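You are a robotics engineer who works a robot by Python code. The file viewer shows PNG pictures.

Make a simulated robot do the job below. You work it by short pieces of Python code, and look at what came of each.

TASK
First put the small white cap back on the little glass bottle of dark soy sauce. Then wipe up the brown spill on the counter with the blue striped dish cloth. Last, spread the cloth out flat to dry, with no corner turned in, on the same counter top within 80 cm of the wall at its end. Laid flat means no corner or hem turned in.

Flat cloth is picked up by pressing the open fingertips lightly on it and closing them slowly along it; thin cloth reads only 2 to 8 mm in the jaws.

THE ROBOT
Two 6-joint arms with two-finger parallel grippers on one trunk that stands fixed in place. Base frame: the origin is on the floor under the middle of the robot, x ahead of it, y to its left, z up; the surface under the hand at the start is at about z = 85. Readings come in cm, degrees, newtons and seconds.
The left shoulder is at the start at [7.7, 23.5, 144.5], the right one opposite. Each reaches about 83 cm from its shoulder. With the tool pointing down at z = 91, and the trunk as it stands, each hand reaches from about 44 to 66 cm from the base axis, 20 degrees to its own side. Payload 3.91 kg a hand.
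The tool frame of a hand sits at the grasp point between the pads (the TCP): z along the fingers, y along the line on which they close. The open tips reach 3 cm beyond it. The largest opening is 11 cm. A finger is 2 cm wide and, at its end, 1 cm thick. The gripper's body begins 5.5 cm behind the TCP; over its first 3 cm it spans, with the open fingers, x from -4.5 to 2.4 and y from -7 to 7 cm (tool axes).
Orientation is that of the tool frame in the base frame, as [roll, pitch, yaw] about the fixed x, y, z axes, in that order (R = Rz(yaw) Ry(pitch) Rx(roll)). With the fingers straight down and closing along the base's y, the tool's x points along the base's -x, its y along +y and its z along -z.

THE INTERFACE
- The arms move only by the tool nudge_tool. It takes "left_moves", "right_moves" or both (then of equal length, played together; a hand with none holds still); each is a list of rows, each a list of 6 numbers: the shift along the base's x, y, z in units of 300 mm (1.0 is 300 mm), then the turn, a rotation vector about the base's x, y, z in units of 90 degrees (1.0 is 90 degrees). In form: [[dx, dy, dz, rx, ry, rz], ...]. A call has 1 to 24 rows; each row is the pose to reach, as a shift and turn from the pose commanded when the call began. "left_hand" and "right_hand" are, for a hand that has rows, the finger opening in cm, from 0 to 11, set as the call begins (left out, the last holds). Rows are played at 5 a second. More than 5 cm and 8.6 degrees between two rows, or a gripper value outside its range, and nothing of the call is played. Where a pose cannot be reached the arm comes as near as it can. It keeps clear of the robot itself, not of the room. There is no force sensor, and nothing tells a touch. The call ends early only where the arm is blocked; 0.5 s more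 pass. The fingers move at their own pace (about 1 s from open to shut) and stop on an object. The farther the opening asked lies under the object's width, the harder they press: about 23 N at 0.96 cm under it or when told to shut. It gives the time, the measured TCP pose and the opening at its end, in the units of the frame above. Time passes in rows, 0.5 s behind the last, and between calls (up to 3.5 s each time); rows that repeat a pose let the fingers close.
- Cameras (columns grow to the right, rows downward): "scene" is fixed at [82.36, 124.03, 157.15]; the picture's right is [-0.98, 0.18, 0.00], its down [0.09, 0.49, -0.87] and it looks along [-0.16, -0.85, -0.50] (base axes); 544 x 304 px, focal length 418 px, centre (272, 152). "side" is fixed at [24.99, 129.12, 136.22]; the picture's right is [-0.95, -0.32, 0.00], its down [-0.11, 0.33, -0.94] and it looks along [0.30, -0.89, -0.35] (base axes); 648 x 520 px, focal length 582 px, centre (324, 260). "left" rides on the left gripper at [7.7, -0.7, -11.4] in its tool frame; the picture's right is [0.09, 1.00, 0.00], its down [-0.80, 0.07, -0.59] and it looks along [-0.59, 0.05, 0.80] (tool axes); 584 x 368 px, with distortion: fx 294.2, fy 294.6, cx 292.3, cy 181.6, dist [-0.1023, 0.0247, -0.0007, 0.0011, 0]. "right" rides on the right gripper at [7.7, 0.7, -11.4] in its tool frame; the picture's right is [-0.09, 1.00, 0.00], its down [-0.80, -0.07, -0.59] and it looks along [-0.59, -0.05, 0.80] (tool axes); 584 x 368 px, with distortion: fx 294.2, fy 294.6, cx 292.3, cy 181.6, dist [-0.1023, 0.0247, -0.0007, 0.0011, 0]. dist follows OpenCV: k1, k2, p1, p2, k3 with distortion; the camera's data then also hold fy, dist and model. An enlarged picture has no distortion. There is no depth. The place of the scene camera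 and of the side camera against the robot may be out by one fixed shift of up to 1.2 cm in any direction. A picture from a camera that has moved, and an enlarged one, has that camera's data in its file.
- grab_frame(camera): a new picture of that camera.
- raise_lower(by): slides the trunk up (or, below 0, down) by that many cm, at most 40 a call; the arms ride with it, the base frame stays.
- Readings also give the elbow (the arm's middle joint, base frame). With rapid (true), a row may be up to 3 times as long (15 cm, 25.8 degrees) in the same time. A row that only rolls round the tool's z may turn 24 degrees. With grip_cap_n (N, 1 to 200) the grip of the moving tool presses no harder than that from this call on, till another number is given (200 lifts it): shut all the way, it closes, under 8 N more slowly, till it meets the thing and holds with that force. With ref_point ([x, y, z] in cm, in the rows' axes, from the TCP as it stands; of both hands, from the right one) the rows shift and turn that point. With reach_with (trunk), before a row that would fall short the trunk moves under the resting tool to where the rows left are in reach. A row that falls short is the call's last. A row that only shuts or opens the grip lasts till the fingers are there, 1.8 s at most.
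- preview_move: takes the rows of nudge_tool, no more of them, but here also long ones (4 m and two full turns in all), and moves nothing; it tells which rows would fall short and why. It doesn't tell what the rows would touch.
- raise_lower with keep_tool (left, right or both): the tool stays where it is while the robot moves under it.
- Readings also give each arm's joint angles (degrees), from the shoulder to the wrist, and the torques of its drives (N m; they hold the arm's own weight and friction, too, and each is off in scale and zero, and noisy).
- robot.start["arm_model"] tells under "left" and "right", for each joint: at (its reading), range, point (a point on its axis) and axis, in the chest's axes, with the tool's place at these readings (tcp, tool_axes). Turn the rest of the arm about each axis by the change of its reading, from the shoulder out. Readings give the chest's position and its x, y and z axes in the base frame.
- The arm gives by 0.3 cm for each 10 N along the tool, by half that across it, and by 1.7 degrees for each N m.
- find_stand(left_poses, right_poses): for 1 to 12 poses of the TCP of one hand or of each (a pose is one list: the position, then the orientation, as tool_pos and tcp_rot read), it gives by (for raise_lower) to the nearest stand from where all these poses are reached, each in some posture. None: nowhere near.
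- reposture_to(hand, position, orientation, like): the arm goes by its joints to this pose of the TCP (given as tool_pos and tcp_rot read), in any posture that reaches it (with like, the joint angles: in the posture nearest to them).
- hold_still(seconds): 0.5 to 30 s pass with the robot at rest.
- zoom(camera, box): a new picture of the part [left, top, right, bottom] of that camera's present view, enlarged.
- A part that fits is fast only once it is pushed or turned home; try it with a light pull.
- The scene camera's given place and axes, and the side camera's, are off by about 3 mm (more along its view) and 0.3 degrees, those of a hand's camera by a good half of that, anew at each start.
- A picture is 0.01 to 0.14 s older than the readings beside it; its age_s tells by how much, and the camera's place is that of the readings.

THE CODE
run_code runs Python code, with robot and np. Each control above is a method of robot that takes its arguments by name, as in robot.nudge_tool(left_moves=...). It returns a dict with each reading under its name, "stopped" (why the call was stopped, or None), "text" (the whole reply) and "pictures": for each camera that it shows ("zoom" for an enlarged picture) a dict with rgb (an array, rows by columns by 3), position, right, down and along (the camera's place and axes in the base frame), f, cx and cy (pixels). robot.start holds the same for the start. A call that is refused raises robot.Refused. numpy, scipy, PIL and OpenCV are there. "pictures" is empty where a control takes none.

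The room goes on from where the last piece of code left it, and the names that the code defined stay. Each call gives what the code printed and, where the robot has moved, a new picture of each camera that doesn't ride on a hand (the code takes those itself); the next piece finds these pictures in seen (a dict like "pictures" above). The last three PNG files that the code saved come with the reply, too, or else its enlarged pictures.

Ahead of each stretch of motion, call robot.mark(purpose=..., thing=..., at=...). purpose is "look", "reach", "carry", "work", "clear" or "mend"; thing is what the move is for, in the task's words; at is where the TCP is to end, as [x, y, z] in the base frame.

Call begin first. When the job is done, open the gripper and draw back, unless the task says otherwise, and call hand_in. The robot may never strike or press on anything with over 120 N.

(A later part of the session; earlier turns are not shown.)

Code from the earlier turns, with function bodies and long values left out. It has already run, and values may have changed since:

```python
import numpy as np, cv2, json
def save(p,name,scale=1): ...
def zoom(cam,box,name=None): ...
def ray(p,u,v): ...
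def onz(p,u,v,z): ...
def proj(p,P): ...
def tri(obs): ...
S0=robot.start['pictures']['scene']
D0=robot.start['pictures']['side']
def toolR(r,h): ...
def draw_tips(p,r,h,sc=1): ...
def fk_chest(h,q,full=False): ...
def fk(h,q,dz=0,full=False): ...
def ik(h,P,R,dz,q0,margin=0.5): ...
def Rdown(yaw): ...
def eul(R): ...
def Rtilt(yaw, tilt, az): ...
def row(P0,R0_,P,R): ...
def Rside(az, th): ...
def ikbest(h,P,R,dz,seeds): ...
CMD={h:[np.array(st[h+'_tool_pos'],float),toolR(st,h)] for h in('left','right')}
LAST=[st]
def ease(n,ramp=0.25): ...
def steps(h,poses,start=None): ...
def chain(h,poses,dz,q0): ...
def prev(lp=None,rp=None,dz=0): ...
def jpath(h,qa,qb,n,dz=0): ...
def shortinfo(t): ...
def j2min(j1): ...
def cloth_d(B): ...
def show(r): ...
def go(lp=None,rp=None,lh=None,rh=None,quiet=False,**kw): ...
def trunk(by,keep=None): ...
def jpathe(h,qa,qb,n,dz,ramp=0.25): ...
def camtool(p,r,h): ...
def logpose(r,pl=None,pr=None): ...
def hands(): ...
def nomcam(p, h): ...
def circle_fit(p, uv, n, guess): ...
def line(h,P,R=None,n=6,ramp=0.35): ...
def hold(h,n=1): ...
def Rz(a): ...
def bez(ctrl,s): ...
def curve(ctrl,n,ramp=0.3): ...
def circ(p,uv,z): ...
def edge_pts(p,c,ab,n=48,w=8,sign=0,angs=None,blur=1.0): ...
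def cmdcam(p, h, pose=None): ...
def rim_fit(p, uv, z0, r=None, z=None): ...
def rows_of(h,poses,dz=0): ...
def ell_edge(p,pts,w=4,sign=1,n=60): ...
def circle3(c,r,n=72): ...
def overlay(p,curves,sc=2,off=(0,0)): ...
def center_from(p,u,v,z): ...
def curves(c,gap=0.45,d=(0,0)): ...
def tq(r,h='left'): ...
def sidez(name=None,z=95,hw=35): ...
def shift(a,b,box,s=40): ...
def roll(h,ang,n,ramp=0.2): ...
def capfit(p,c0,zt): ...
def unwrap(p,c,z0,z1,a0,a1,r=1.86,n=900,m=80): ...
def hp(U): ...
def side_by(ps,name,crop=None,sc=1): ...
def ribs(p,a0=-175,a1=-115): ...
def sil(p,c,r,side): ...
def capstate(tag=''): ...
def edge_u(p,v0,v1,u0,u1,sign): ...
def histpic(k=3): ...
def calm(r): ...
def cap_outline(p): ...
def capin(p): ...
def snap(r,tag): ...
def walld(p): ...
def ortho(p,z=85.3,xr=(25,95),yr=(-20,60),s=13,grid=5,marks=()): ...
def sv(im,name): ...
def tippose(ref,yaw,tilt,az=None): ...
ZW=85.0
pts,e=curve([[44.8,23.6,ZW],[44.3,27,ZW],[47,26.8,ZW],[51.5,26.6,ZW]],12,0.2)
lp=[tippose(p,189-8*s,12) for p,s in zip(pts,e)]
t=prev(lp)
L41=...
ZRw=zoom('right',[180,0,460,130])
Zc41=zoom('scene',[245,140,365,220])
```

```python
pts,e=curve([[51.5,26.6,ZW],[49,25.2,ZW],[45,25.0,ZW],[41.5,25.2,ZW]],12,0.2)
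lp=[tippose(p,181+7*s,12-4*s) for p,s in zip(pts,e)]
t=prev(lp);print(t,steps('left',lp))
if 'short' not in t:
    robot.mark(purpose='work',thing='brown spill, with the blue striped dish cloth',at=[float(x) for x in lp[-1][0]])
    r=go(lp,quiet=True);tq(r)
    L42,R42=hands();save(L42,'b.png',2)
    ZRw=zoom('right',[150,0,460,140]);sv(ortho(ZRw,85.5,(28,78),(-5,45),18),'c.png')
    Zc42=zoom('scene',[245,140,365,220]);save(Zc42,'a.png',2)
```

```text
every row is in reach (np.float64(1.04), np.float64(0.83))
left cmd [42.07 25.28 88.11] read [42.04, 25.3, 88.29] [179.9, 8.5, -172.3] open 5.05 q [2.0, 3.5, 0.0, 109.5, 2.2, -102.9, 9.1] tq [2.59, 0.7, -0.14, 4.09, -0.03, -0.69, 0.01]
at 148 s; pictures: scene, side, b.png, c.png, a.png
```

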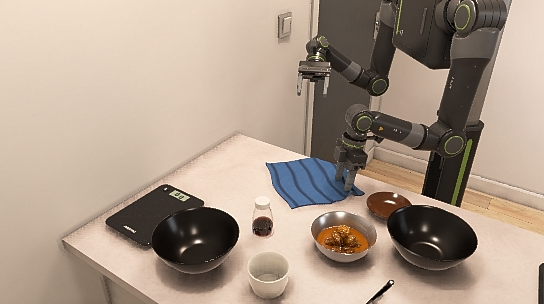

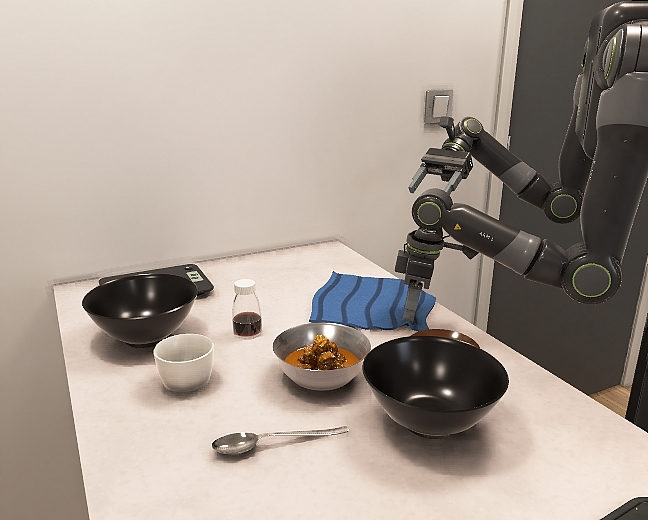

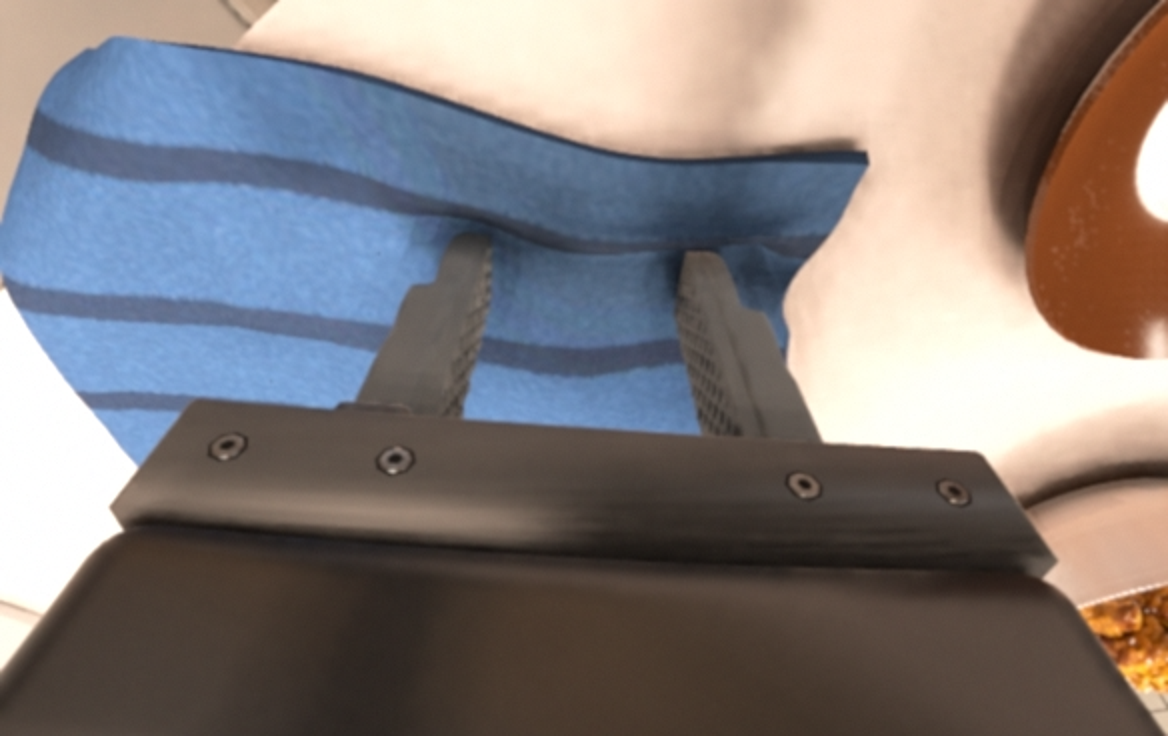

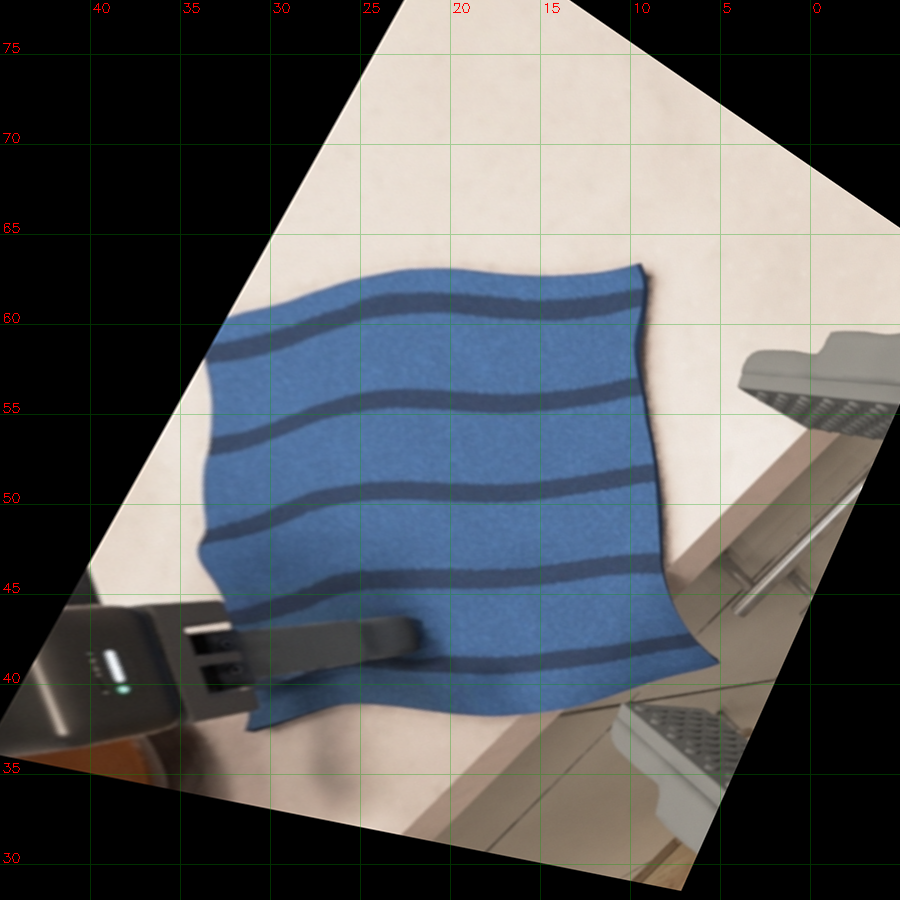

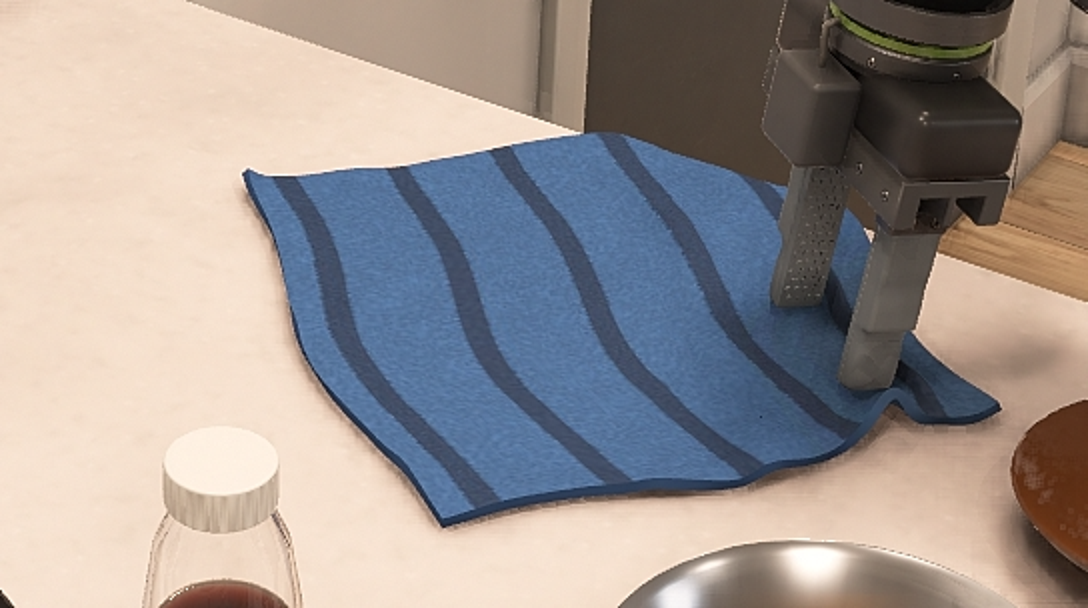

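```python
pts,e=curve([[41.5,25.2,ZW],[41.5,25.2,89.5],[50,24.7,90],[50,24.7,ZW]],9,0.3)
lp=[tippose(p,188-4*s,8) for p,s in zip(pts,e)]
t=prev(lp);print(t,steps('left',lp))
if 'short' not in t:
    robot.mark(purpose='work',thing='brown spill, with the blue striped dish cloth',at=[float(x) for x in lp[-1][0]])
    r=go(lp,quiet=True);tq(r)
    lp=[]
    for s in ease(24,0.1):
        a=s*4.5*np.pi; k=min(1,s*9)
        lp.append(tippose([50.3-0.3*(1-k)+3.3*k*np.sin(a),24.7+1.9*k*np.cos(a)*min(1,(1-s)*9+0.0),ZW-0.1],184,8))
    print(np.array([p for p,_ in lp])[:,:2].round(1).tolist(),steps('left',lp))
    t=prev(lp);print(t)
    if 'short' not in t:
        r=go(lp,quiet=True);tq(r)
    L43,R43=hands();save(L43,'b.png',2)
    ZRw=zoom('right',[150,0,460,140]);sv(ortho(ZRw,85.5,(28,78),(-5,45),18),'c.png')
    Zc43=zoom('scene',[245,140,365,220]);save(Zc43,'a.png',2)
```

```text
every row is in reach (np.float64(1.95), np.float64(0.63))
left cmd [50.57 24.74 88.11] read [50.33, 24.77, 88.31] [-179.9, 8.1, -176.1] open 5.05 q [15.0, 5.3, 0.0, 93.5, 4.8, -99.8, 7.8] tq [8.54, 1.18, -0.1, 4.52, 0.14, 0.29, 0.0]
[[50.6, 24.9], [51.3, 25.3], [53.1, 25.3], [54.0, 24.2], [52.8, 23.2], [50.8, 22.8], [48.8, 23.2], [47.7, 24.3], [47.8, 25.5], [49.2, 26.4], [51.3, 26.6], [53.2, 26.1], [54.1, 25.0], [53.7, 23.8], [52.2, 23.0], [50.0, 22.9], [48.3, 23.6], [47.6, 24.7], [48.2, 25.9], [50.0, 26.6], [52.1, 26.1], [53.7, 25.1], [54.1, 24.8], [54.2, 24.7]] (np.float64(2.17), 0)
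every row is in reach
left cmd [54.17 24.74 88.01] read [53.83, 24.75, 88.36] [180.0, 8.0, -176.1] open 5.05 q [20.6, 6.5, 0.0, 85.2, 6.1, -97.3, 8.2] tq [8.45, 0.78, -0.16, 3.86, 0.24, 0.47, 0.12]
at 155 s; pictures: scene, side, b.png, c.png, a.png
```

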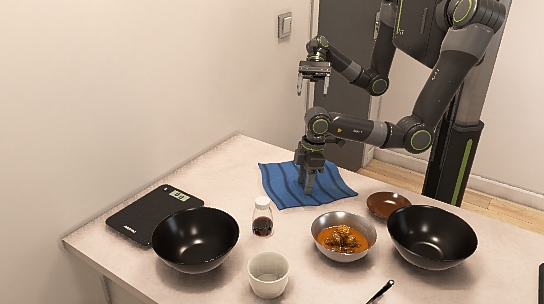

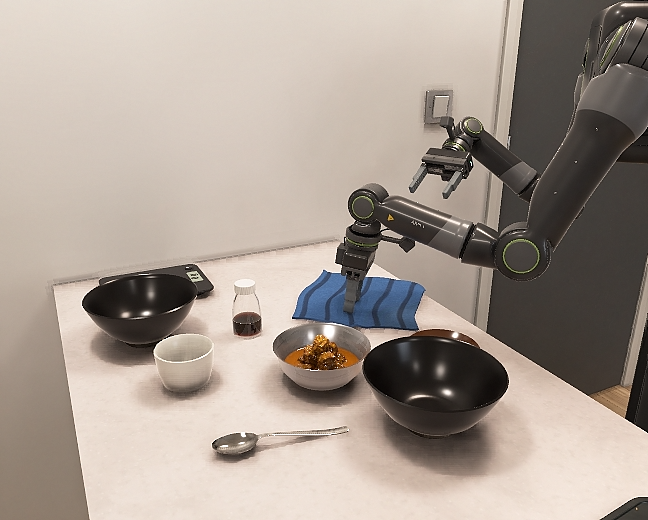

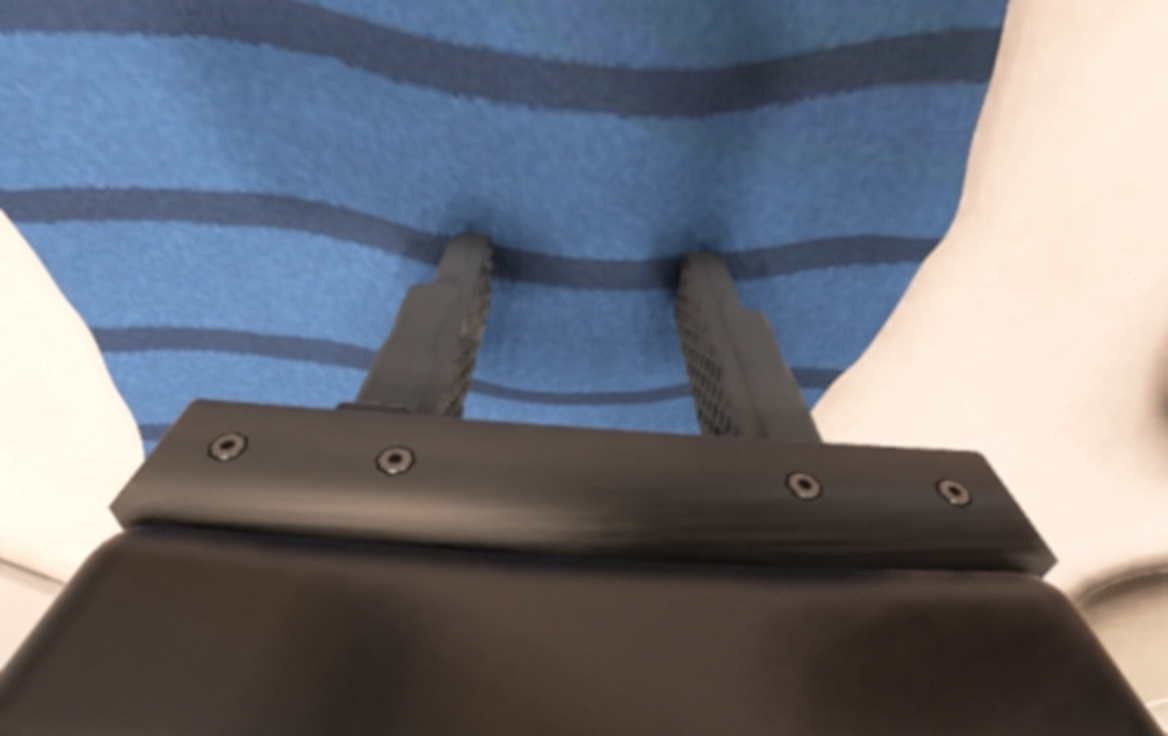

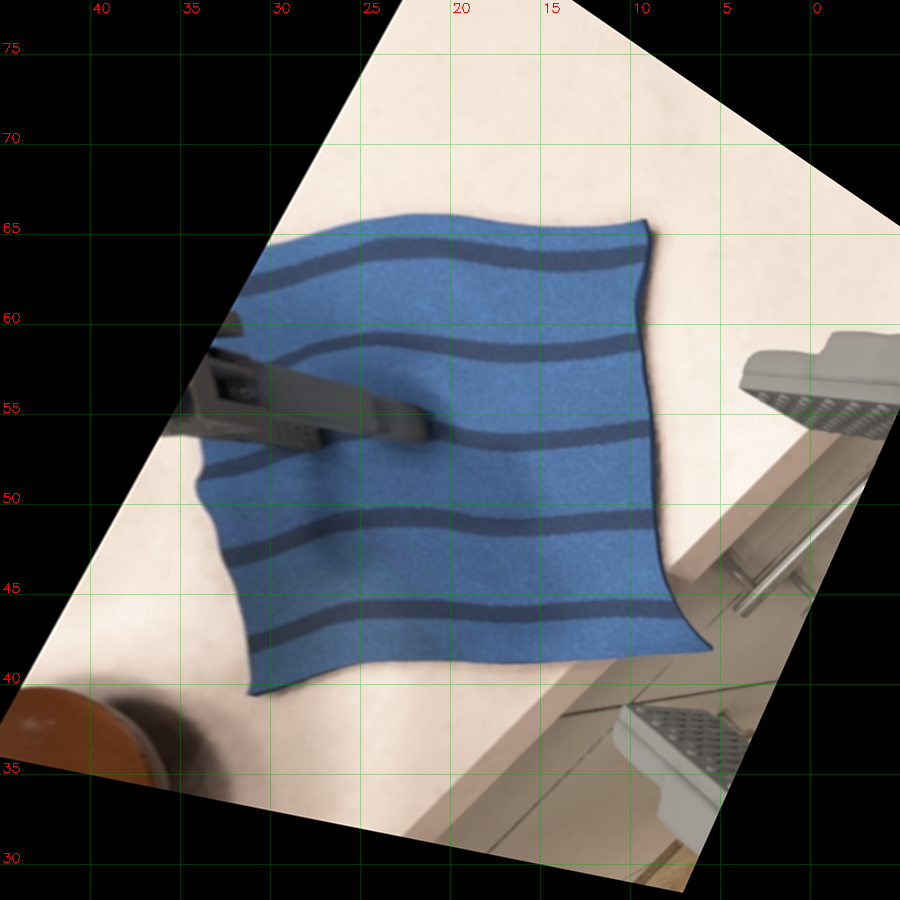

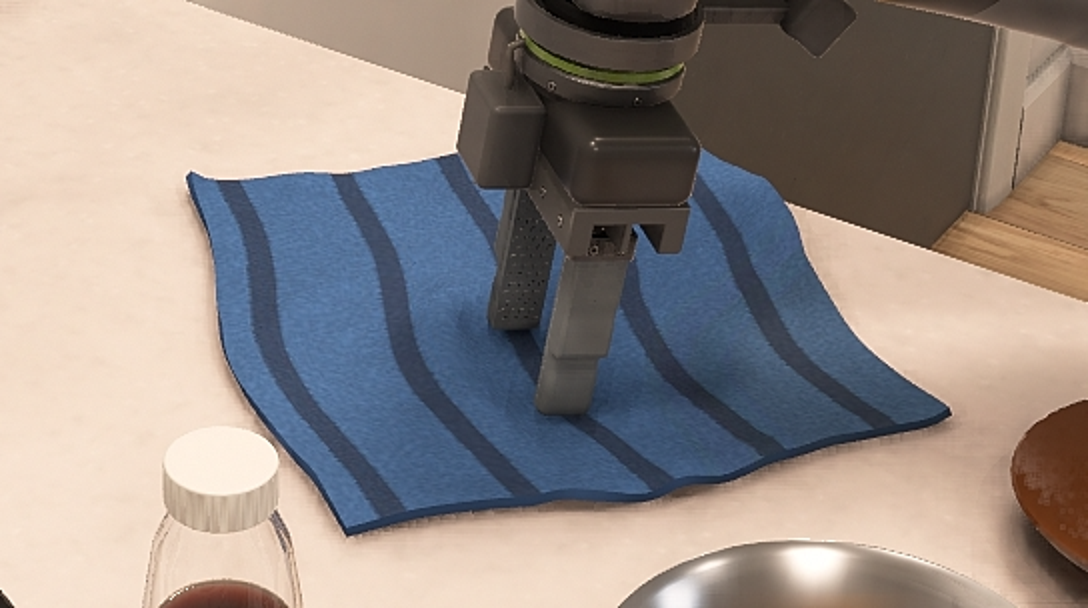

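```python
pts,e=curve([[53.6,24.7,ZW-0.05],[61,24.9,ZW],[66,20.5,ZW],[71.4,14.3,ZW]],24,0.15)
lp=[tippose(p,184-47*np.clip((s-0.08)/0.92,0,1),8+18*s) for p,s in zip(pts,e)]
t=prev(lp);print(t,steps('left',lp),chain('left',lp[-1:],-11,LAST[0]['left_joint angles']).round(0))
if 'short' not in t:
    robot.mark(purpose='carry',thing='blue striped dish cloth (spread flat at the wall end of the counter)',at=[float(x) for x in lp[-1][0]])
    r=go(lp,quiet=True);tq(r)
    L44,R44=hands();save(L44,'b.png',2)
    ZRw=zoom('right',[200,0,560,170]);sv(ortho(ZRw,85.3,(35,92),(-15,42),16),'c.png')
    Zc44=zoom('scene',[190,130,350,220]);save(Zc44,'a.png',2)
```

```text
every row is in reach (np.float64(1.0), np.float64(2.65)) [[ 50.   5.   0.  31.  26. -59. -44.   0.]]
left cmd [71.1  14.58 88.13] read [71.02, 14.56, 88.27] [179.9, 25.9, 137.2] open 5.05 q [47.7, 4.6, 0.0, 36.2, 24.8, -62.1, -41.9] tq [16.3, 1.95, 0.09, 4.6, 0.09, 0.34, -0.02]
at 160 s; pictures: scene, side, b.png, c.png, a.png
```

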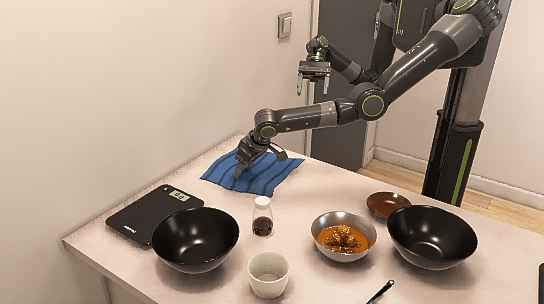

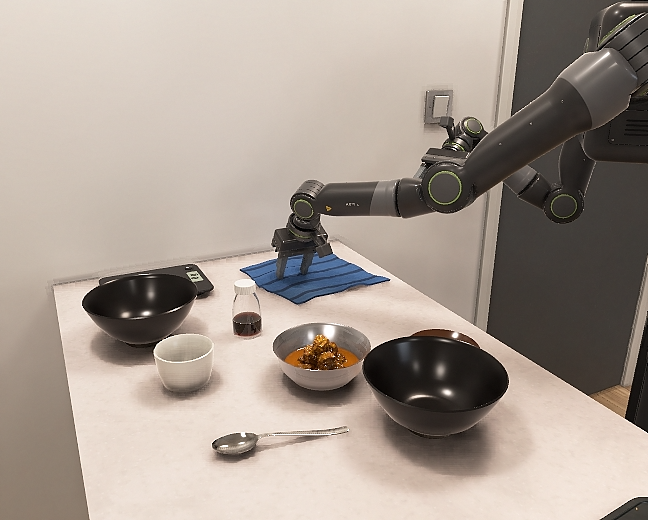

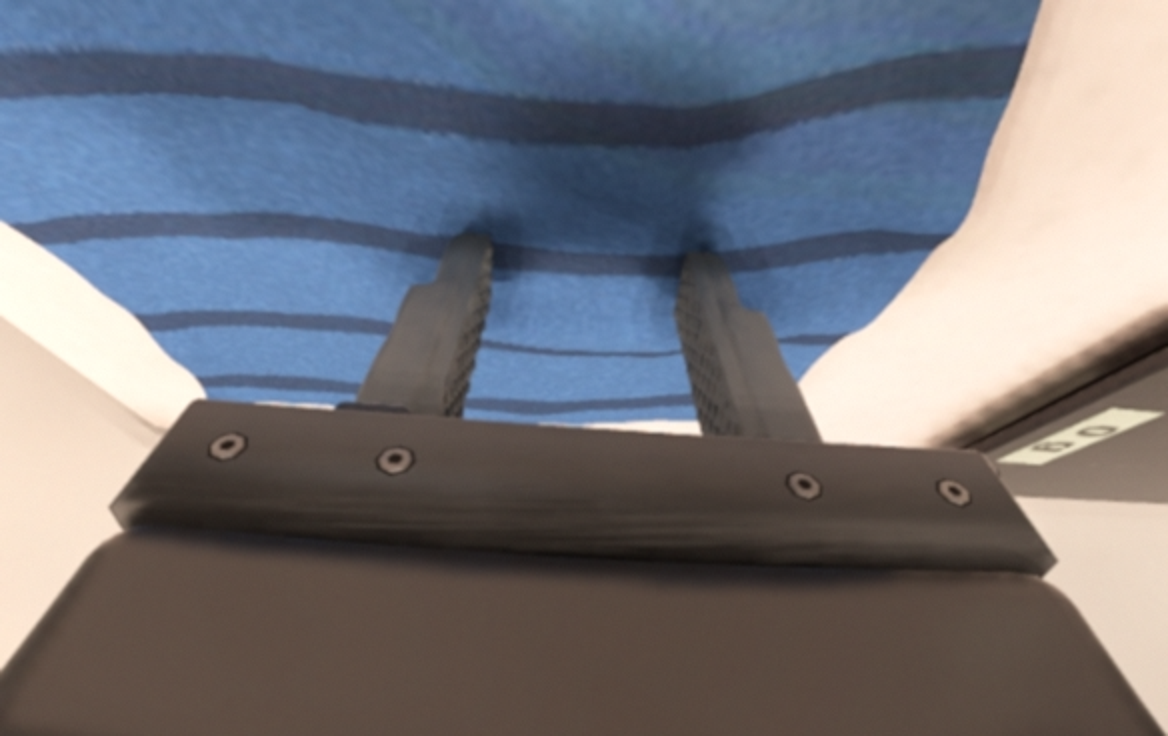

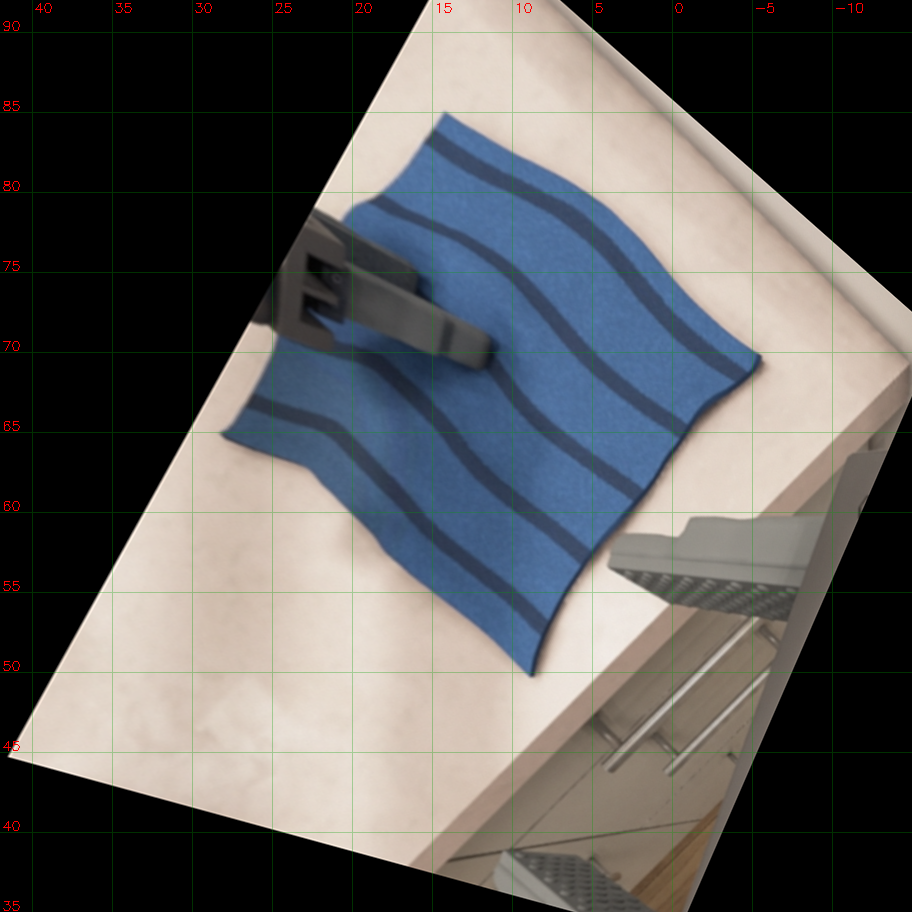

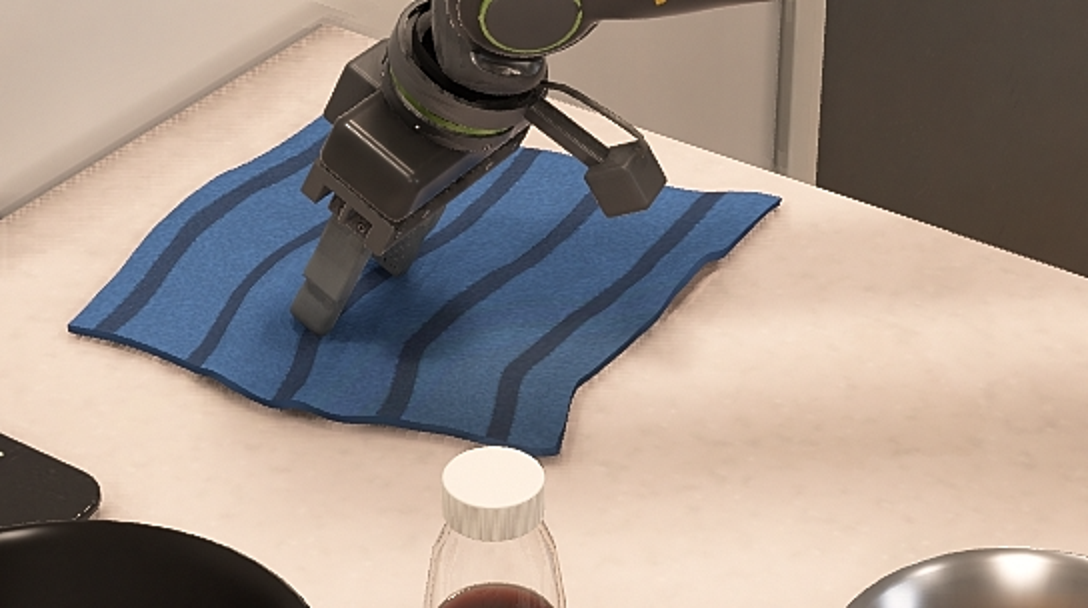

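```python
def enh(im,k=4):
    f=im.astype(np.float32);m=np.median(f.reshape(-1,3),0);return np.clip(128+(f-m)*k,0,255).astype(np.uint8)
Za=zoom('right',[205,0,330,75]);Zb=zoom('side',[320,285,410,335]);Zc_=zoom('scene',[280,168,350,208])
box=dict(xr=(40,62),yr=(14,36),s=22,grid=0)
O=[ortho(p,85.0,**box) for p in(Za,Zb,Zc_)]
def chroma(im):
    f=cv2.GaussianBlur(im.astype(np.float32),(0,0),3)+1;c=np.log(f[...,0]/f[...,2]);c=c-np.median(c)
    return np.repeat(np.clip(128-c*1500,0,255).astype(np.uint8)[...,None],3,2)
sv(np.vstack([np.hstack(O),np.hstack([enh(o) for o in O]),np.hstack([chroma(o) for o in O])]),'a.png')
save(Zb,'b.png');Zs44=zoom('side',[230,235,400,315]);save(Zs44,'c.png',2)
```

```text
at 160 s; pictures: a.png, b.png, c.png
```

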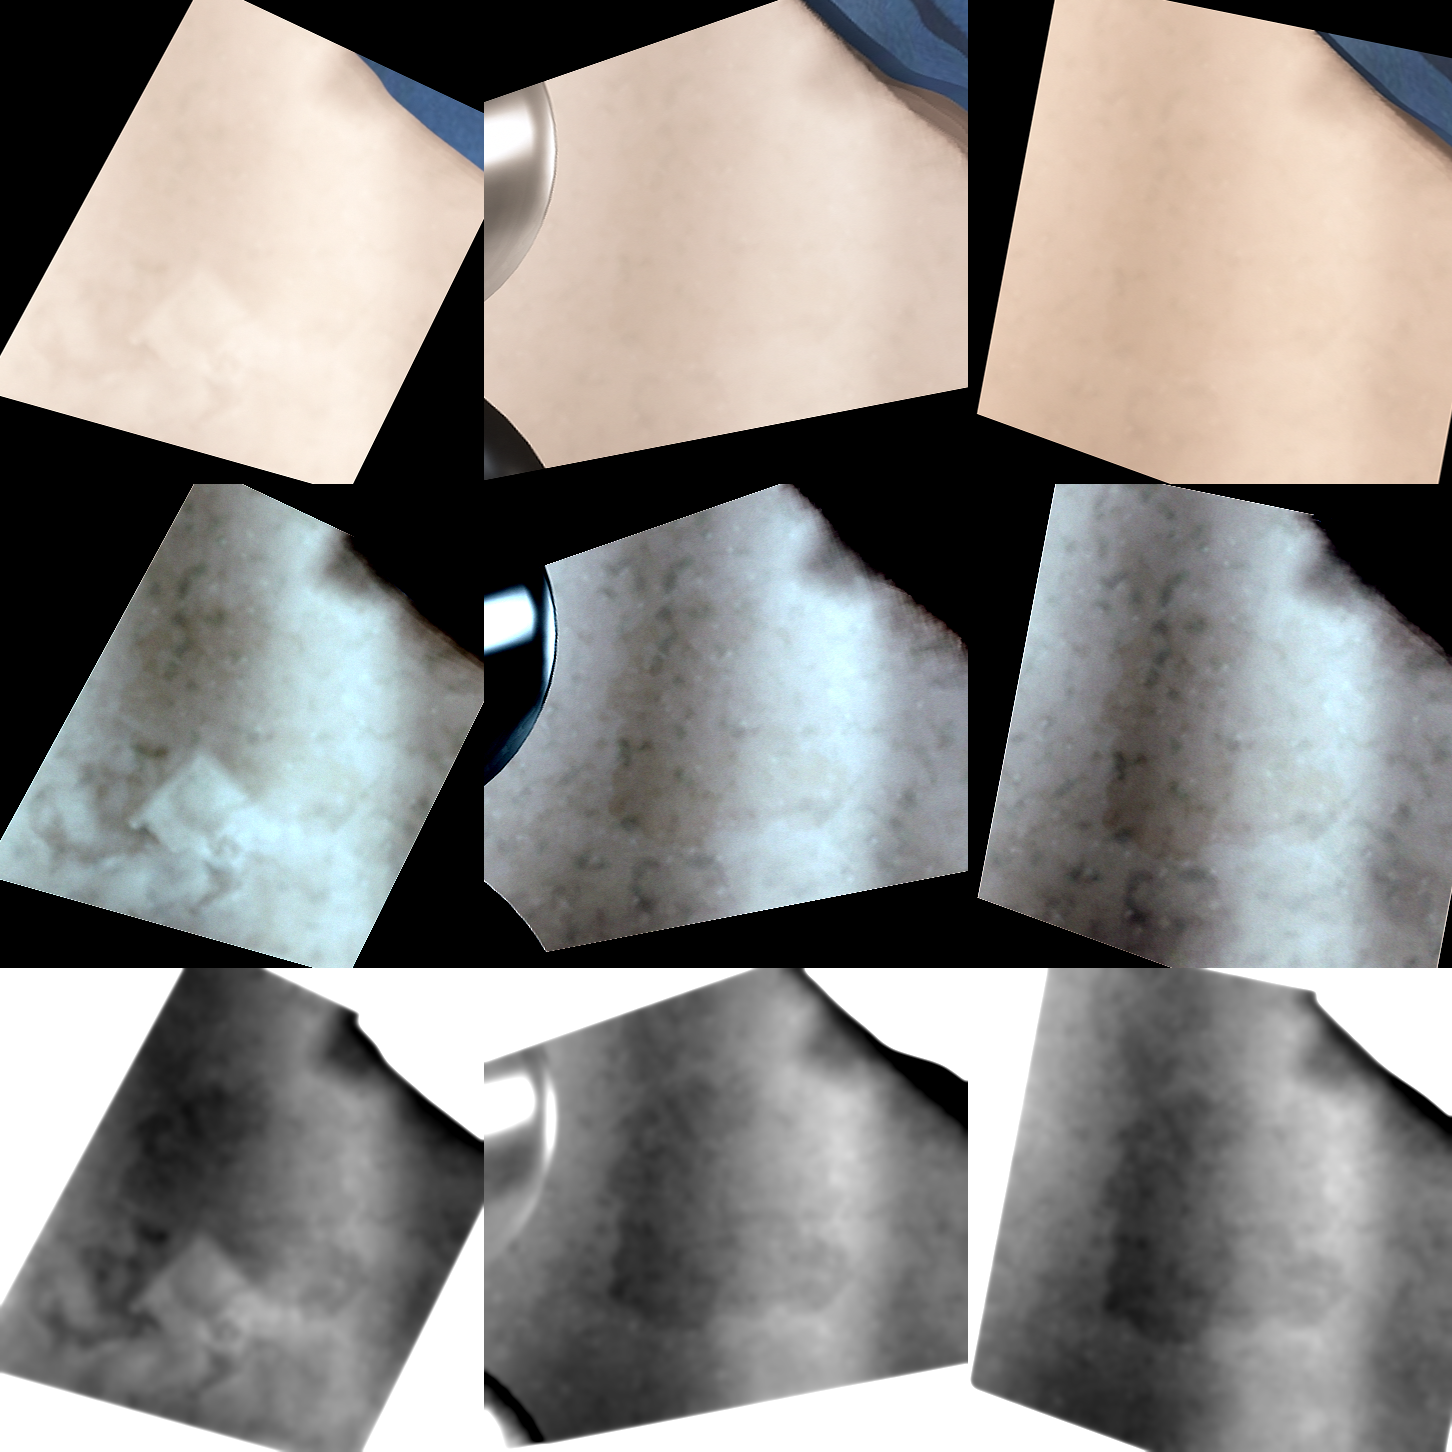

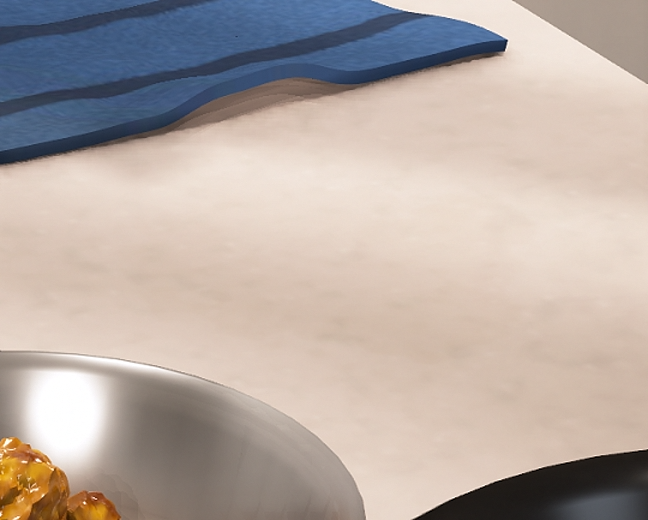

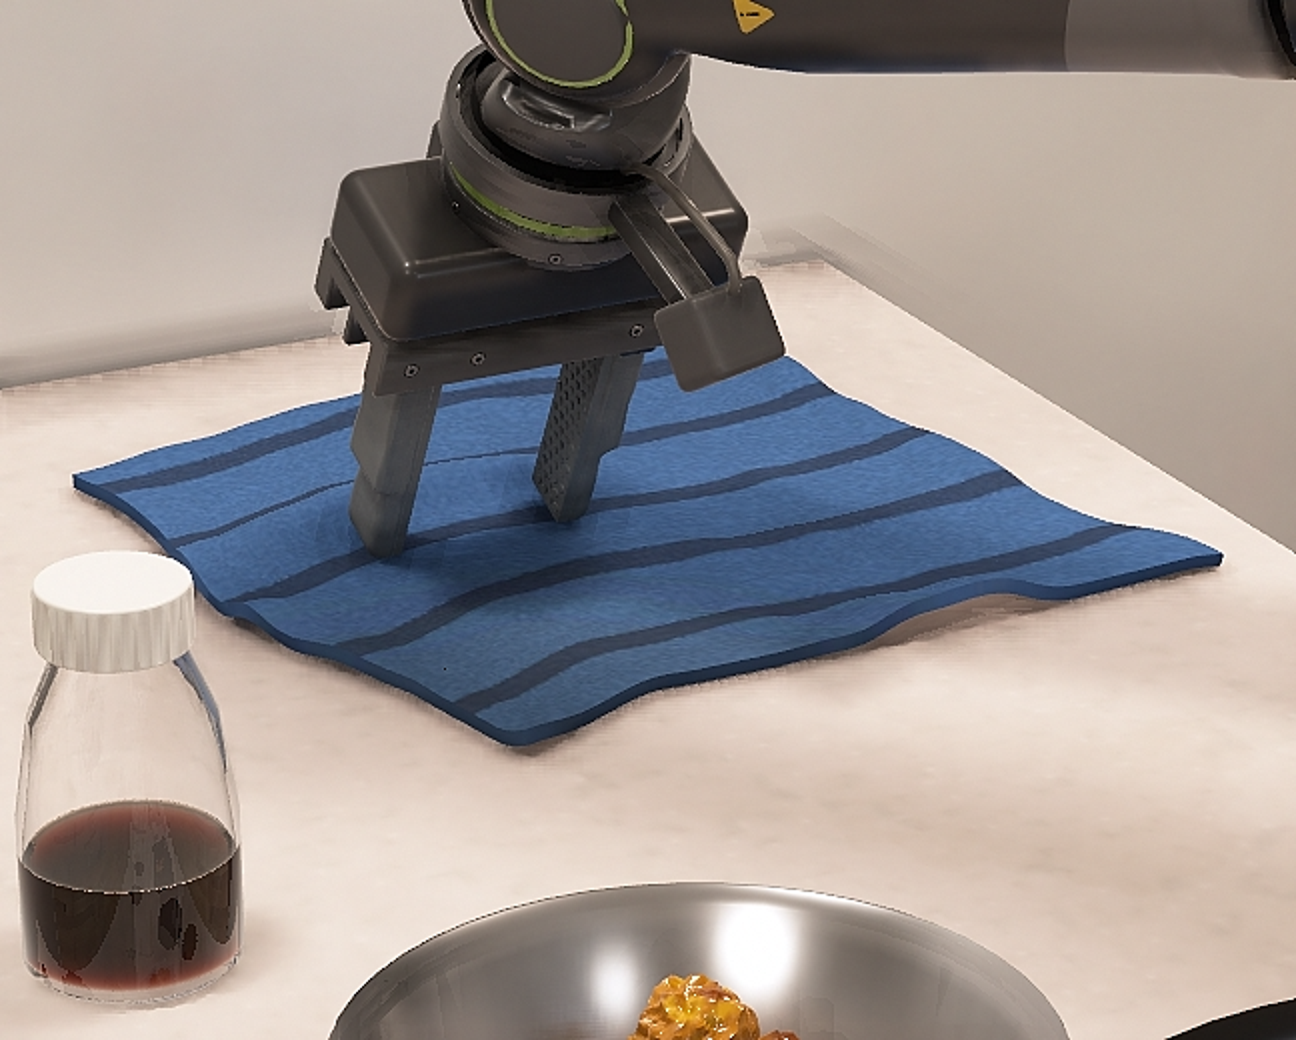

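```python
def prof(p,yr=(22,27),xr=(41,61)):
    im=ortho(p,85.0,xr=xr,yr=yr,s=10,grid=0).astype(np.float32)+0.5
    m=np.log(im).mean(1)[::-1]; return m.reshape(-1,10,3).mean(1)
np.set_printoptions(precision=3)
print('x',np.arange(41,61)+0.5)
for nm,p in(('start scene',S0),('start side',D0),('t144 scene',Zc41),('now scene',Zc_),('now side',Zb)):
    m=prof(p);c=m[:,0]-m[:,2];print(nm,'R/B',(c-c[2:4].mean()));print('     R',m[:,0]-m[2:4,0].mean())
for yr in((20.5,23),(23,26),(26,28.5),(30.5,33),(16.5,19)):
    m=prof(Zb,yr);c=m[:,0]-m[:,2];print(yr,(c-c[3:5].mean())[3:18])
```

```text
x [41.5 42.5 43.5 44.5 45.5 46.5 47.5 48.5 49.5 50.5 51.5 52.5 53.5 54.5 55.5 56.5 57.5 58.5 59.5 60.5]
start scene R/B [ 0.01   0.006  0.002 -0.002  0.081  0.523  0.8    0.857  0.838  0.808  0.775  0.785  0.698  0.57   0.239 -0.005 -0.02  -0.022 -0.021 -0.022]
     R [-0.008 -0.004 -0.001  0.001 -0.024 -0.187 -0.238 -0.224 -0.218 -0.21  -0.195 -0.199 -0.186 -0.177 -0.093  0.012  0.008  0.01   0.009  0.008]
start side R/B [ 0.008  0.006  0.001 -0.001 -0.005  0.173  0.464  0.642  0.677  0.672  0.665  0.671  0.669  0.645  0.475  0.125 -0.016 -0.02  -0.02  -0.018]
     R [-0.005 -0.004  0.    -0.     0.007 -0.068 -0.157 -0.209 -0.209 -0.212 -0.206 -0.206 -0.204 -0.206 -0.189 -0.058  0.011  0.006  0.008  0.007]
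t144 scene R/B [-0.02  -0.009 -0.001  0.001  0.037 -0.218 -0.537 -0.308 -0.145 -0.263 -0.534 -0.809 -0.895 -0.85  -0.706 -0.85  -0.851 -0.851 -0.807 -0.722]
     R [ 0.034  0.019  0.002 -0.002 -0.029 -0.566 -1.166 -1.017 -0.919 -1.193 -1.472 -1.512 -1.26  -1.321 -1.344 -0.988 -0.945 -0.929 -1.002 -1.116]
now scene R/B [ 0.004  0.004  0.001 -0.001  0.003  0.009  0.01   0.008  0.006  0.004  0.004  0.004  0.004  0.006  0.004 -0.004 -0.004 -0.006 -0.004 -0.003]
     R [-0.006 -0.003 -0.001  0.001  0.005  0.    -0.002  0.001 -0.    -0.001  0.001 -0.001 -0.002 -0.004 -0.006  0.003  0.001  0.003  0.001  0.001]
now side R/B [-0.152 -0.046  0.001 -0.001 -0.005  0.003  0.007  0.006  0.006  0.006  0.003  0.002  0.001  0.003  0.004  0.    -0.005 -0.004 -0.003 -0.015]
     R [-6.053 -2.121  0.    -0.     0.008  0.004  0.001  0.001  0.001 -0.004 -0.001  0.     0.002 -0.002 -0.003 -0.004  0.001 -0.002 -0.002 -0.539]
(20.5, 23) [ 0.004 -0.004  0.004  0.013  0.013  0.01   0.007  0.002 -0.    -0.003 -0.003 -0.003 -0.008  0.005  0.017]
(23, 26) [ 0.002 -0.002  0.008  0.012  0.01   0.012  0.012  0.008  0.007  0.006  0.008  0.01   0.008  0.002  0.001]
(26, 28.5) [-0.002  0.002  0.008  0.006  0.007  0.004  0.002  0.001  0.003  0.003  0.001  0.003 -0.002 -0.007 -0.006]
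(30.5, 33) [ 0.003 -0.003 -0.007 -0.006 -0.011 -0.019 -0.025 -0.028 -0.034 -0.042 -0.053 -0.055 -0.049 -0.045 -0.078]
(16.5, 19) [ 0.002 -0.002 -0.003 -0.007 -0.016 -0.021 -0.019 -0.022 -0.025 -0.023 -0.018 -0.01   0.003  0.055 -0.231]
at 160 s; pictures: none, as the robot has not moved
```

```python
print(CMD['left'][0], CMD['right'][0])
zoom('side',[230,235,400,315],'z_side.png')
zoom('scene',[190,130,350,220],'z_scene.png')
r=robot.grab_frame(camera='right')
save(r['pictures']['right'],'r_now.png',2)
```

```text
[71.096 14.584 88.135] [ 44.  -7. 104.]
at 160 s; pictures: z_side.png, z_scene.png, r_now.png
```

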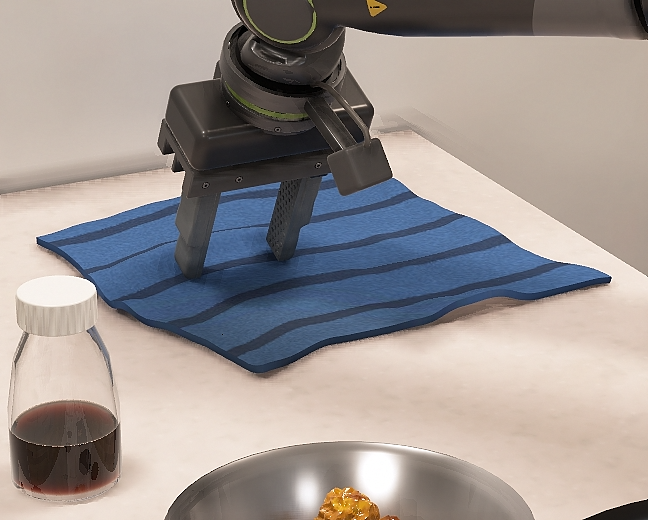

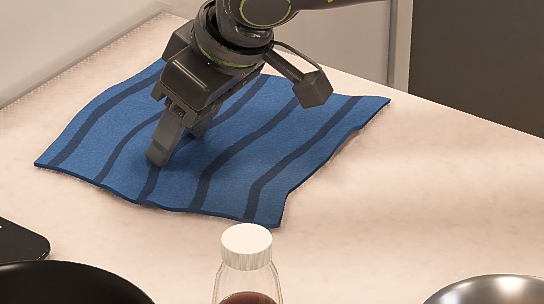

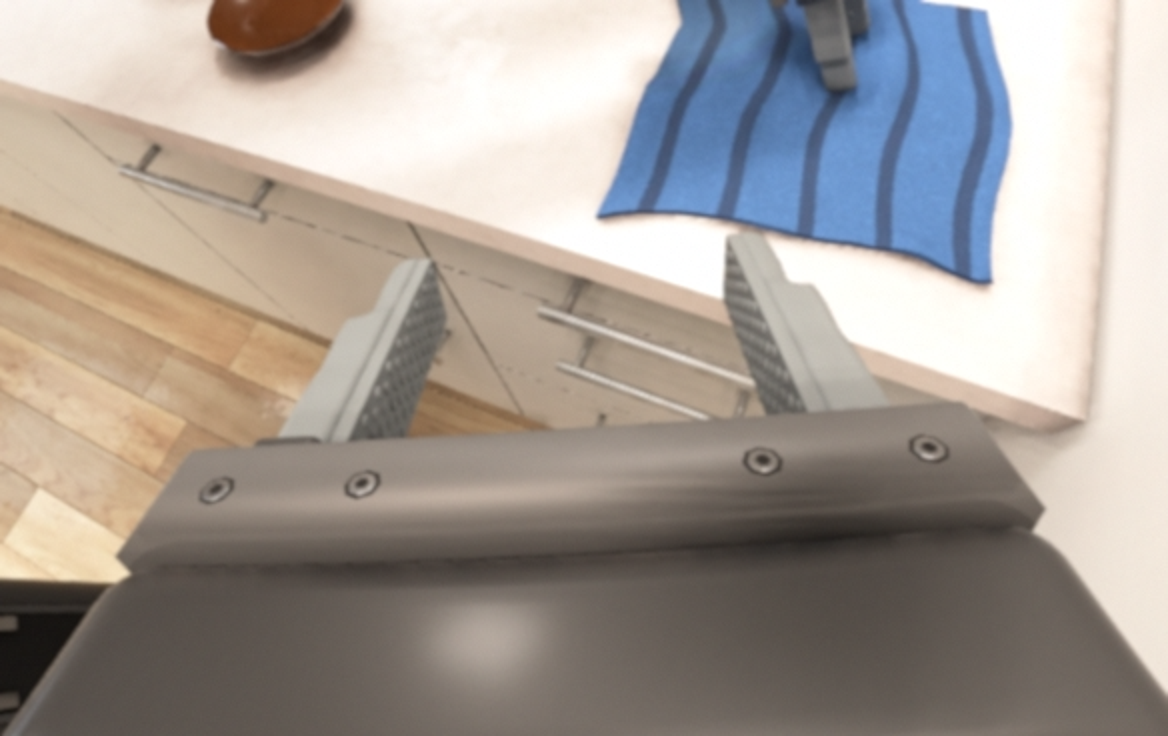

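```python
d=np.array([-0.71,0.70,0])
ref0=np.array([71.4,14.3,85.0])
slide=[tippose(ref0+d*s,137,26) for s in (0.2,0.45,0.6)]
ref1=ref0+d*0.6
ctrl=[ref1,ref1+np.array([0,0,14]),np.array([62,20,104]),np.array([42,32,104])]
ctrl=[np.array(c,float) for c in ctrl]
pts,e=curve(ctrl,14,0.3)
lp=[]
for P,s in zip(pts,e):
    u=np.clip((s-0.12)/0.88,0,1)
    lp.append(tippose(P,137+(172-137)*u,26-8*u))
print(steps('left',slide+lp))
for P,R in lp: print(P.round(1))
print(prev(slide+lp))
```

```text
(np.float64(4.44), np.float64(4.16))
[70.7 15.  88.7]
[70.6 15.  90.3]
[70.3 15.2 92.9]
[69.2 15.8 96.4]
[ 67.   17.1 100.1]
[ 64.   18.9 102.8]
[ 60.5  20.9 104.6]
[ 56.8  23.1 105.7]
[ 53.   25.4 106.5]
[ 49.3  27.6 106.9]
[ 46.1  29.5 107.1]
[ 43.8  30.9 107.1]
[ 42.5  31.7 107.2]
[ 42.   32.  107.2]
left hand would fall short: row 13, 14, 15, 16 (row 13: joint 5 at its end (1 is at the shoulder); short by 3.4 cm and 3.0 degrees; another posture of the arm reaches the last pose; with reach_with the robot looks for a place from which the rows are in reach)
at 160 s; pictures: scene, side
```

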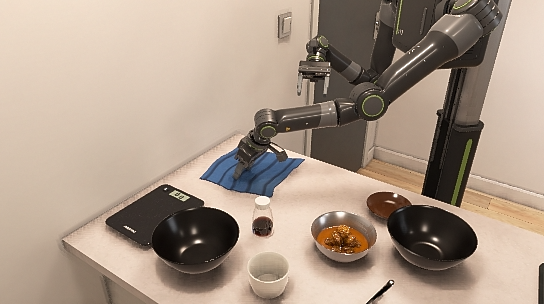

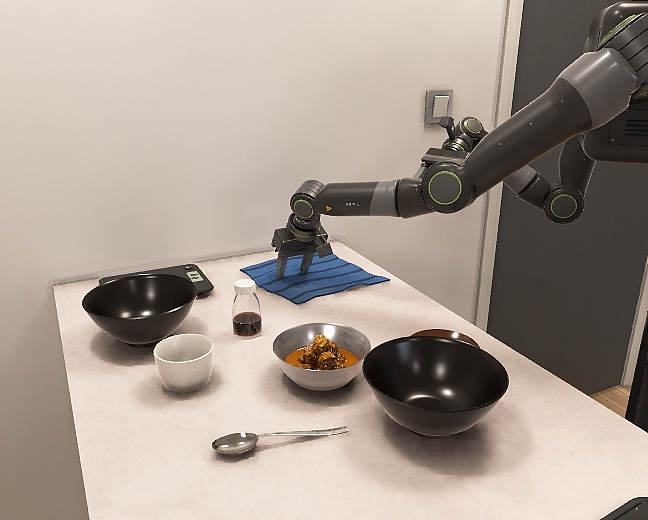

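```python
def mk(end,yaw1,tilt1,n=13):
    ctrl=[ref1,ref1+np.array([0,0,13]),np.array([63,20,end[2]]),np.array(end)]
    ctrl=[np.array(c,float) for c in ctrl]
    pts,e=curve(ctrl,n,0.3)
    lp=[]
    for P,s in zip(pts,e):
        u=np.clip((s-0.1)/0.9,0,1)
        lp.append(tippose(P,137+(yaw1-137)*u,26+(tilt1-26)*u))
    return lp
for end,yaw1,t1 in (([48,28,102],165,35),([48,28,102],175,32),([46,29,102],175,40),([50,27,101],170,30)):
    lp=mk(end,yaw1,t1)
    print(end,yaw1,t1,steps('left',slide+lp),prev(slide+lp))
```

```text
[48, 28, 102] 165 35 (np.float64(4.01), np.float64(3.59)) every row is in reach
[48, 28, 102] 175 32 (np.float64(3.99), np.float64(4.7)) every row is in reach
[46, 29, 102] 175 40 (np.float64(4.26), np.float64(4.94)) every row is in reach
[50, 27, 101] 170 30 (np.float64(3.69), np.float64(4.06)) every row is in reach
at 160 s; pictures: scene, side
```

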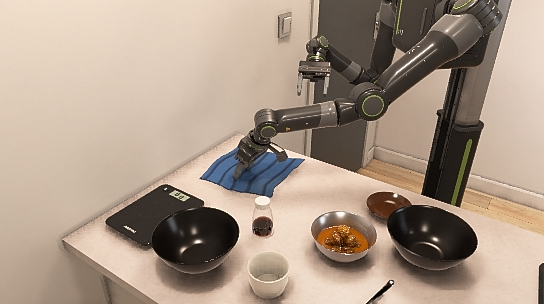

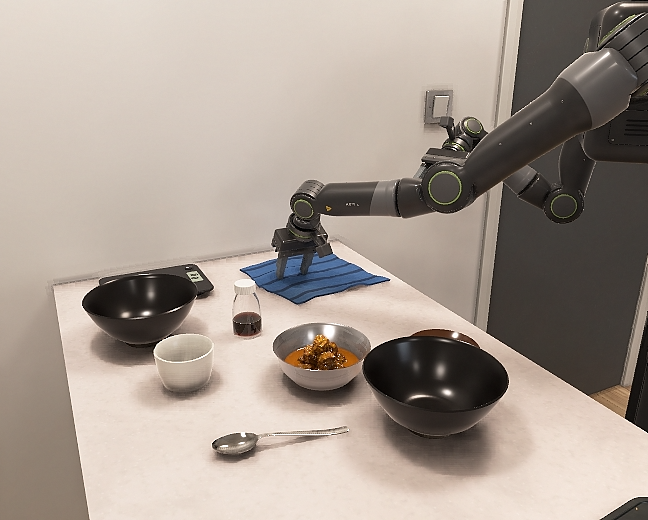

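```python
robot.mark(purpose='work',thing='blue striped dish cloth',at=[float(x) for x in slide[-1][0].round(1)])
r=go(slide)
zoom('side',[230,235,400,315],'z_side.png')
zoom('scene',[190,130,350,220],'z_scene.png')
```

```text
clock 160.8
stopped None
left_tool_pos [70.63, 14.83, 88.42]
left_tcp_rot [179.8, 26.3, 137.2]
left_opening 5.05
left_joint angles [46.1, 4.8, 0.0, 39.0, 24.8, -63.0, -41.8]
left_joint torques [14.14, 3.37, -0.08, 4.67, -0.31, -0.3, 0.06]
right_tool_pos [43.76, -7.24, 104.25]
right_tcp_rot [-179.8, -58.3, 70.1]
right_opening 7.76
right_joint angles [5.7, -1.0, 0.0, 121.0, 51.7, -94.2, 131.0]
right_joint torques [7.46, -1.37, 1.09, 4.67, 0.75, 0.54, -0.03]
chest position [0.42, -0.01, 133.34]
at 161 s; pictures: scene, side, z_side.png, z_scene.png
```

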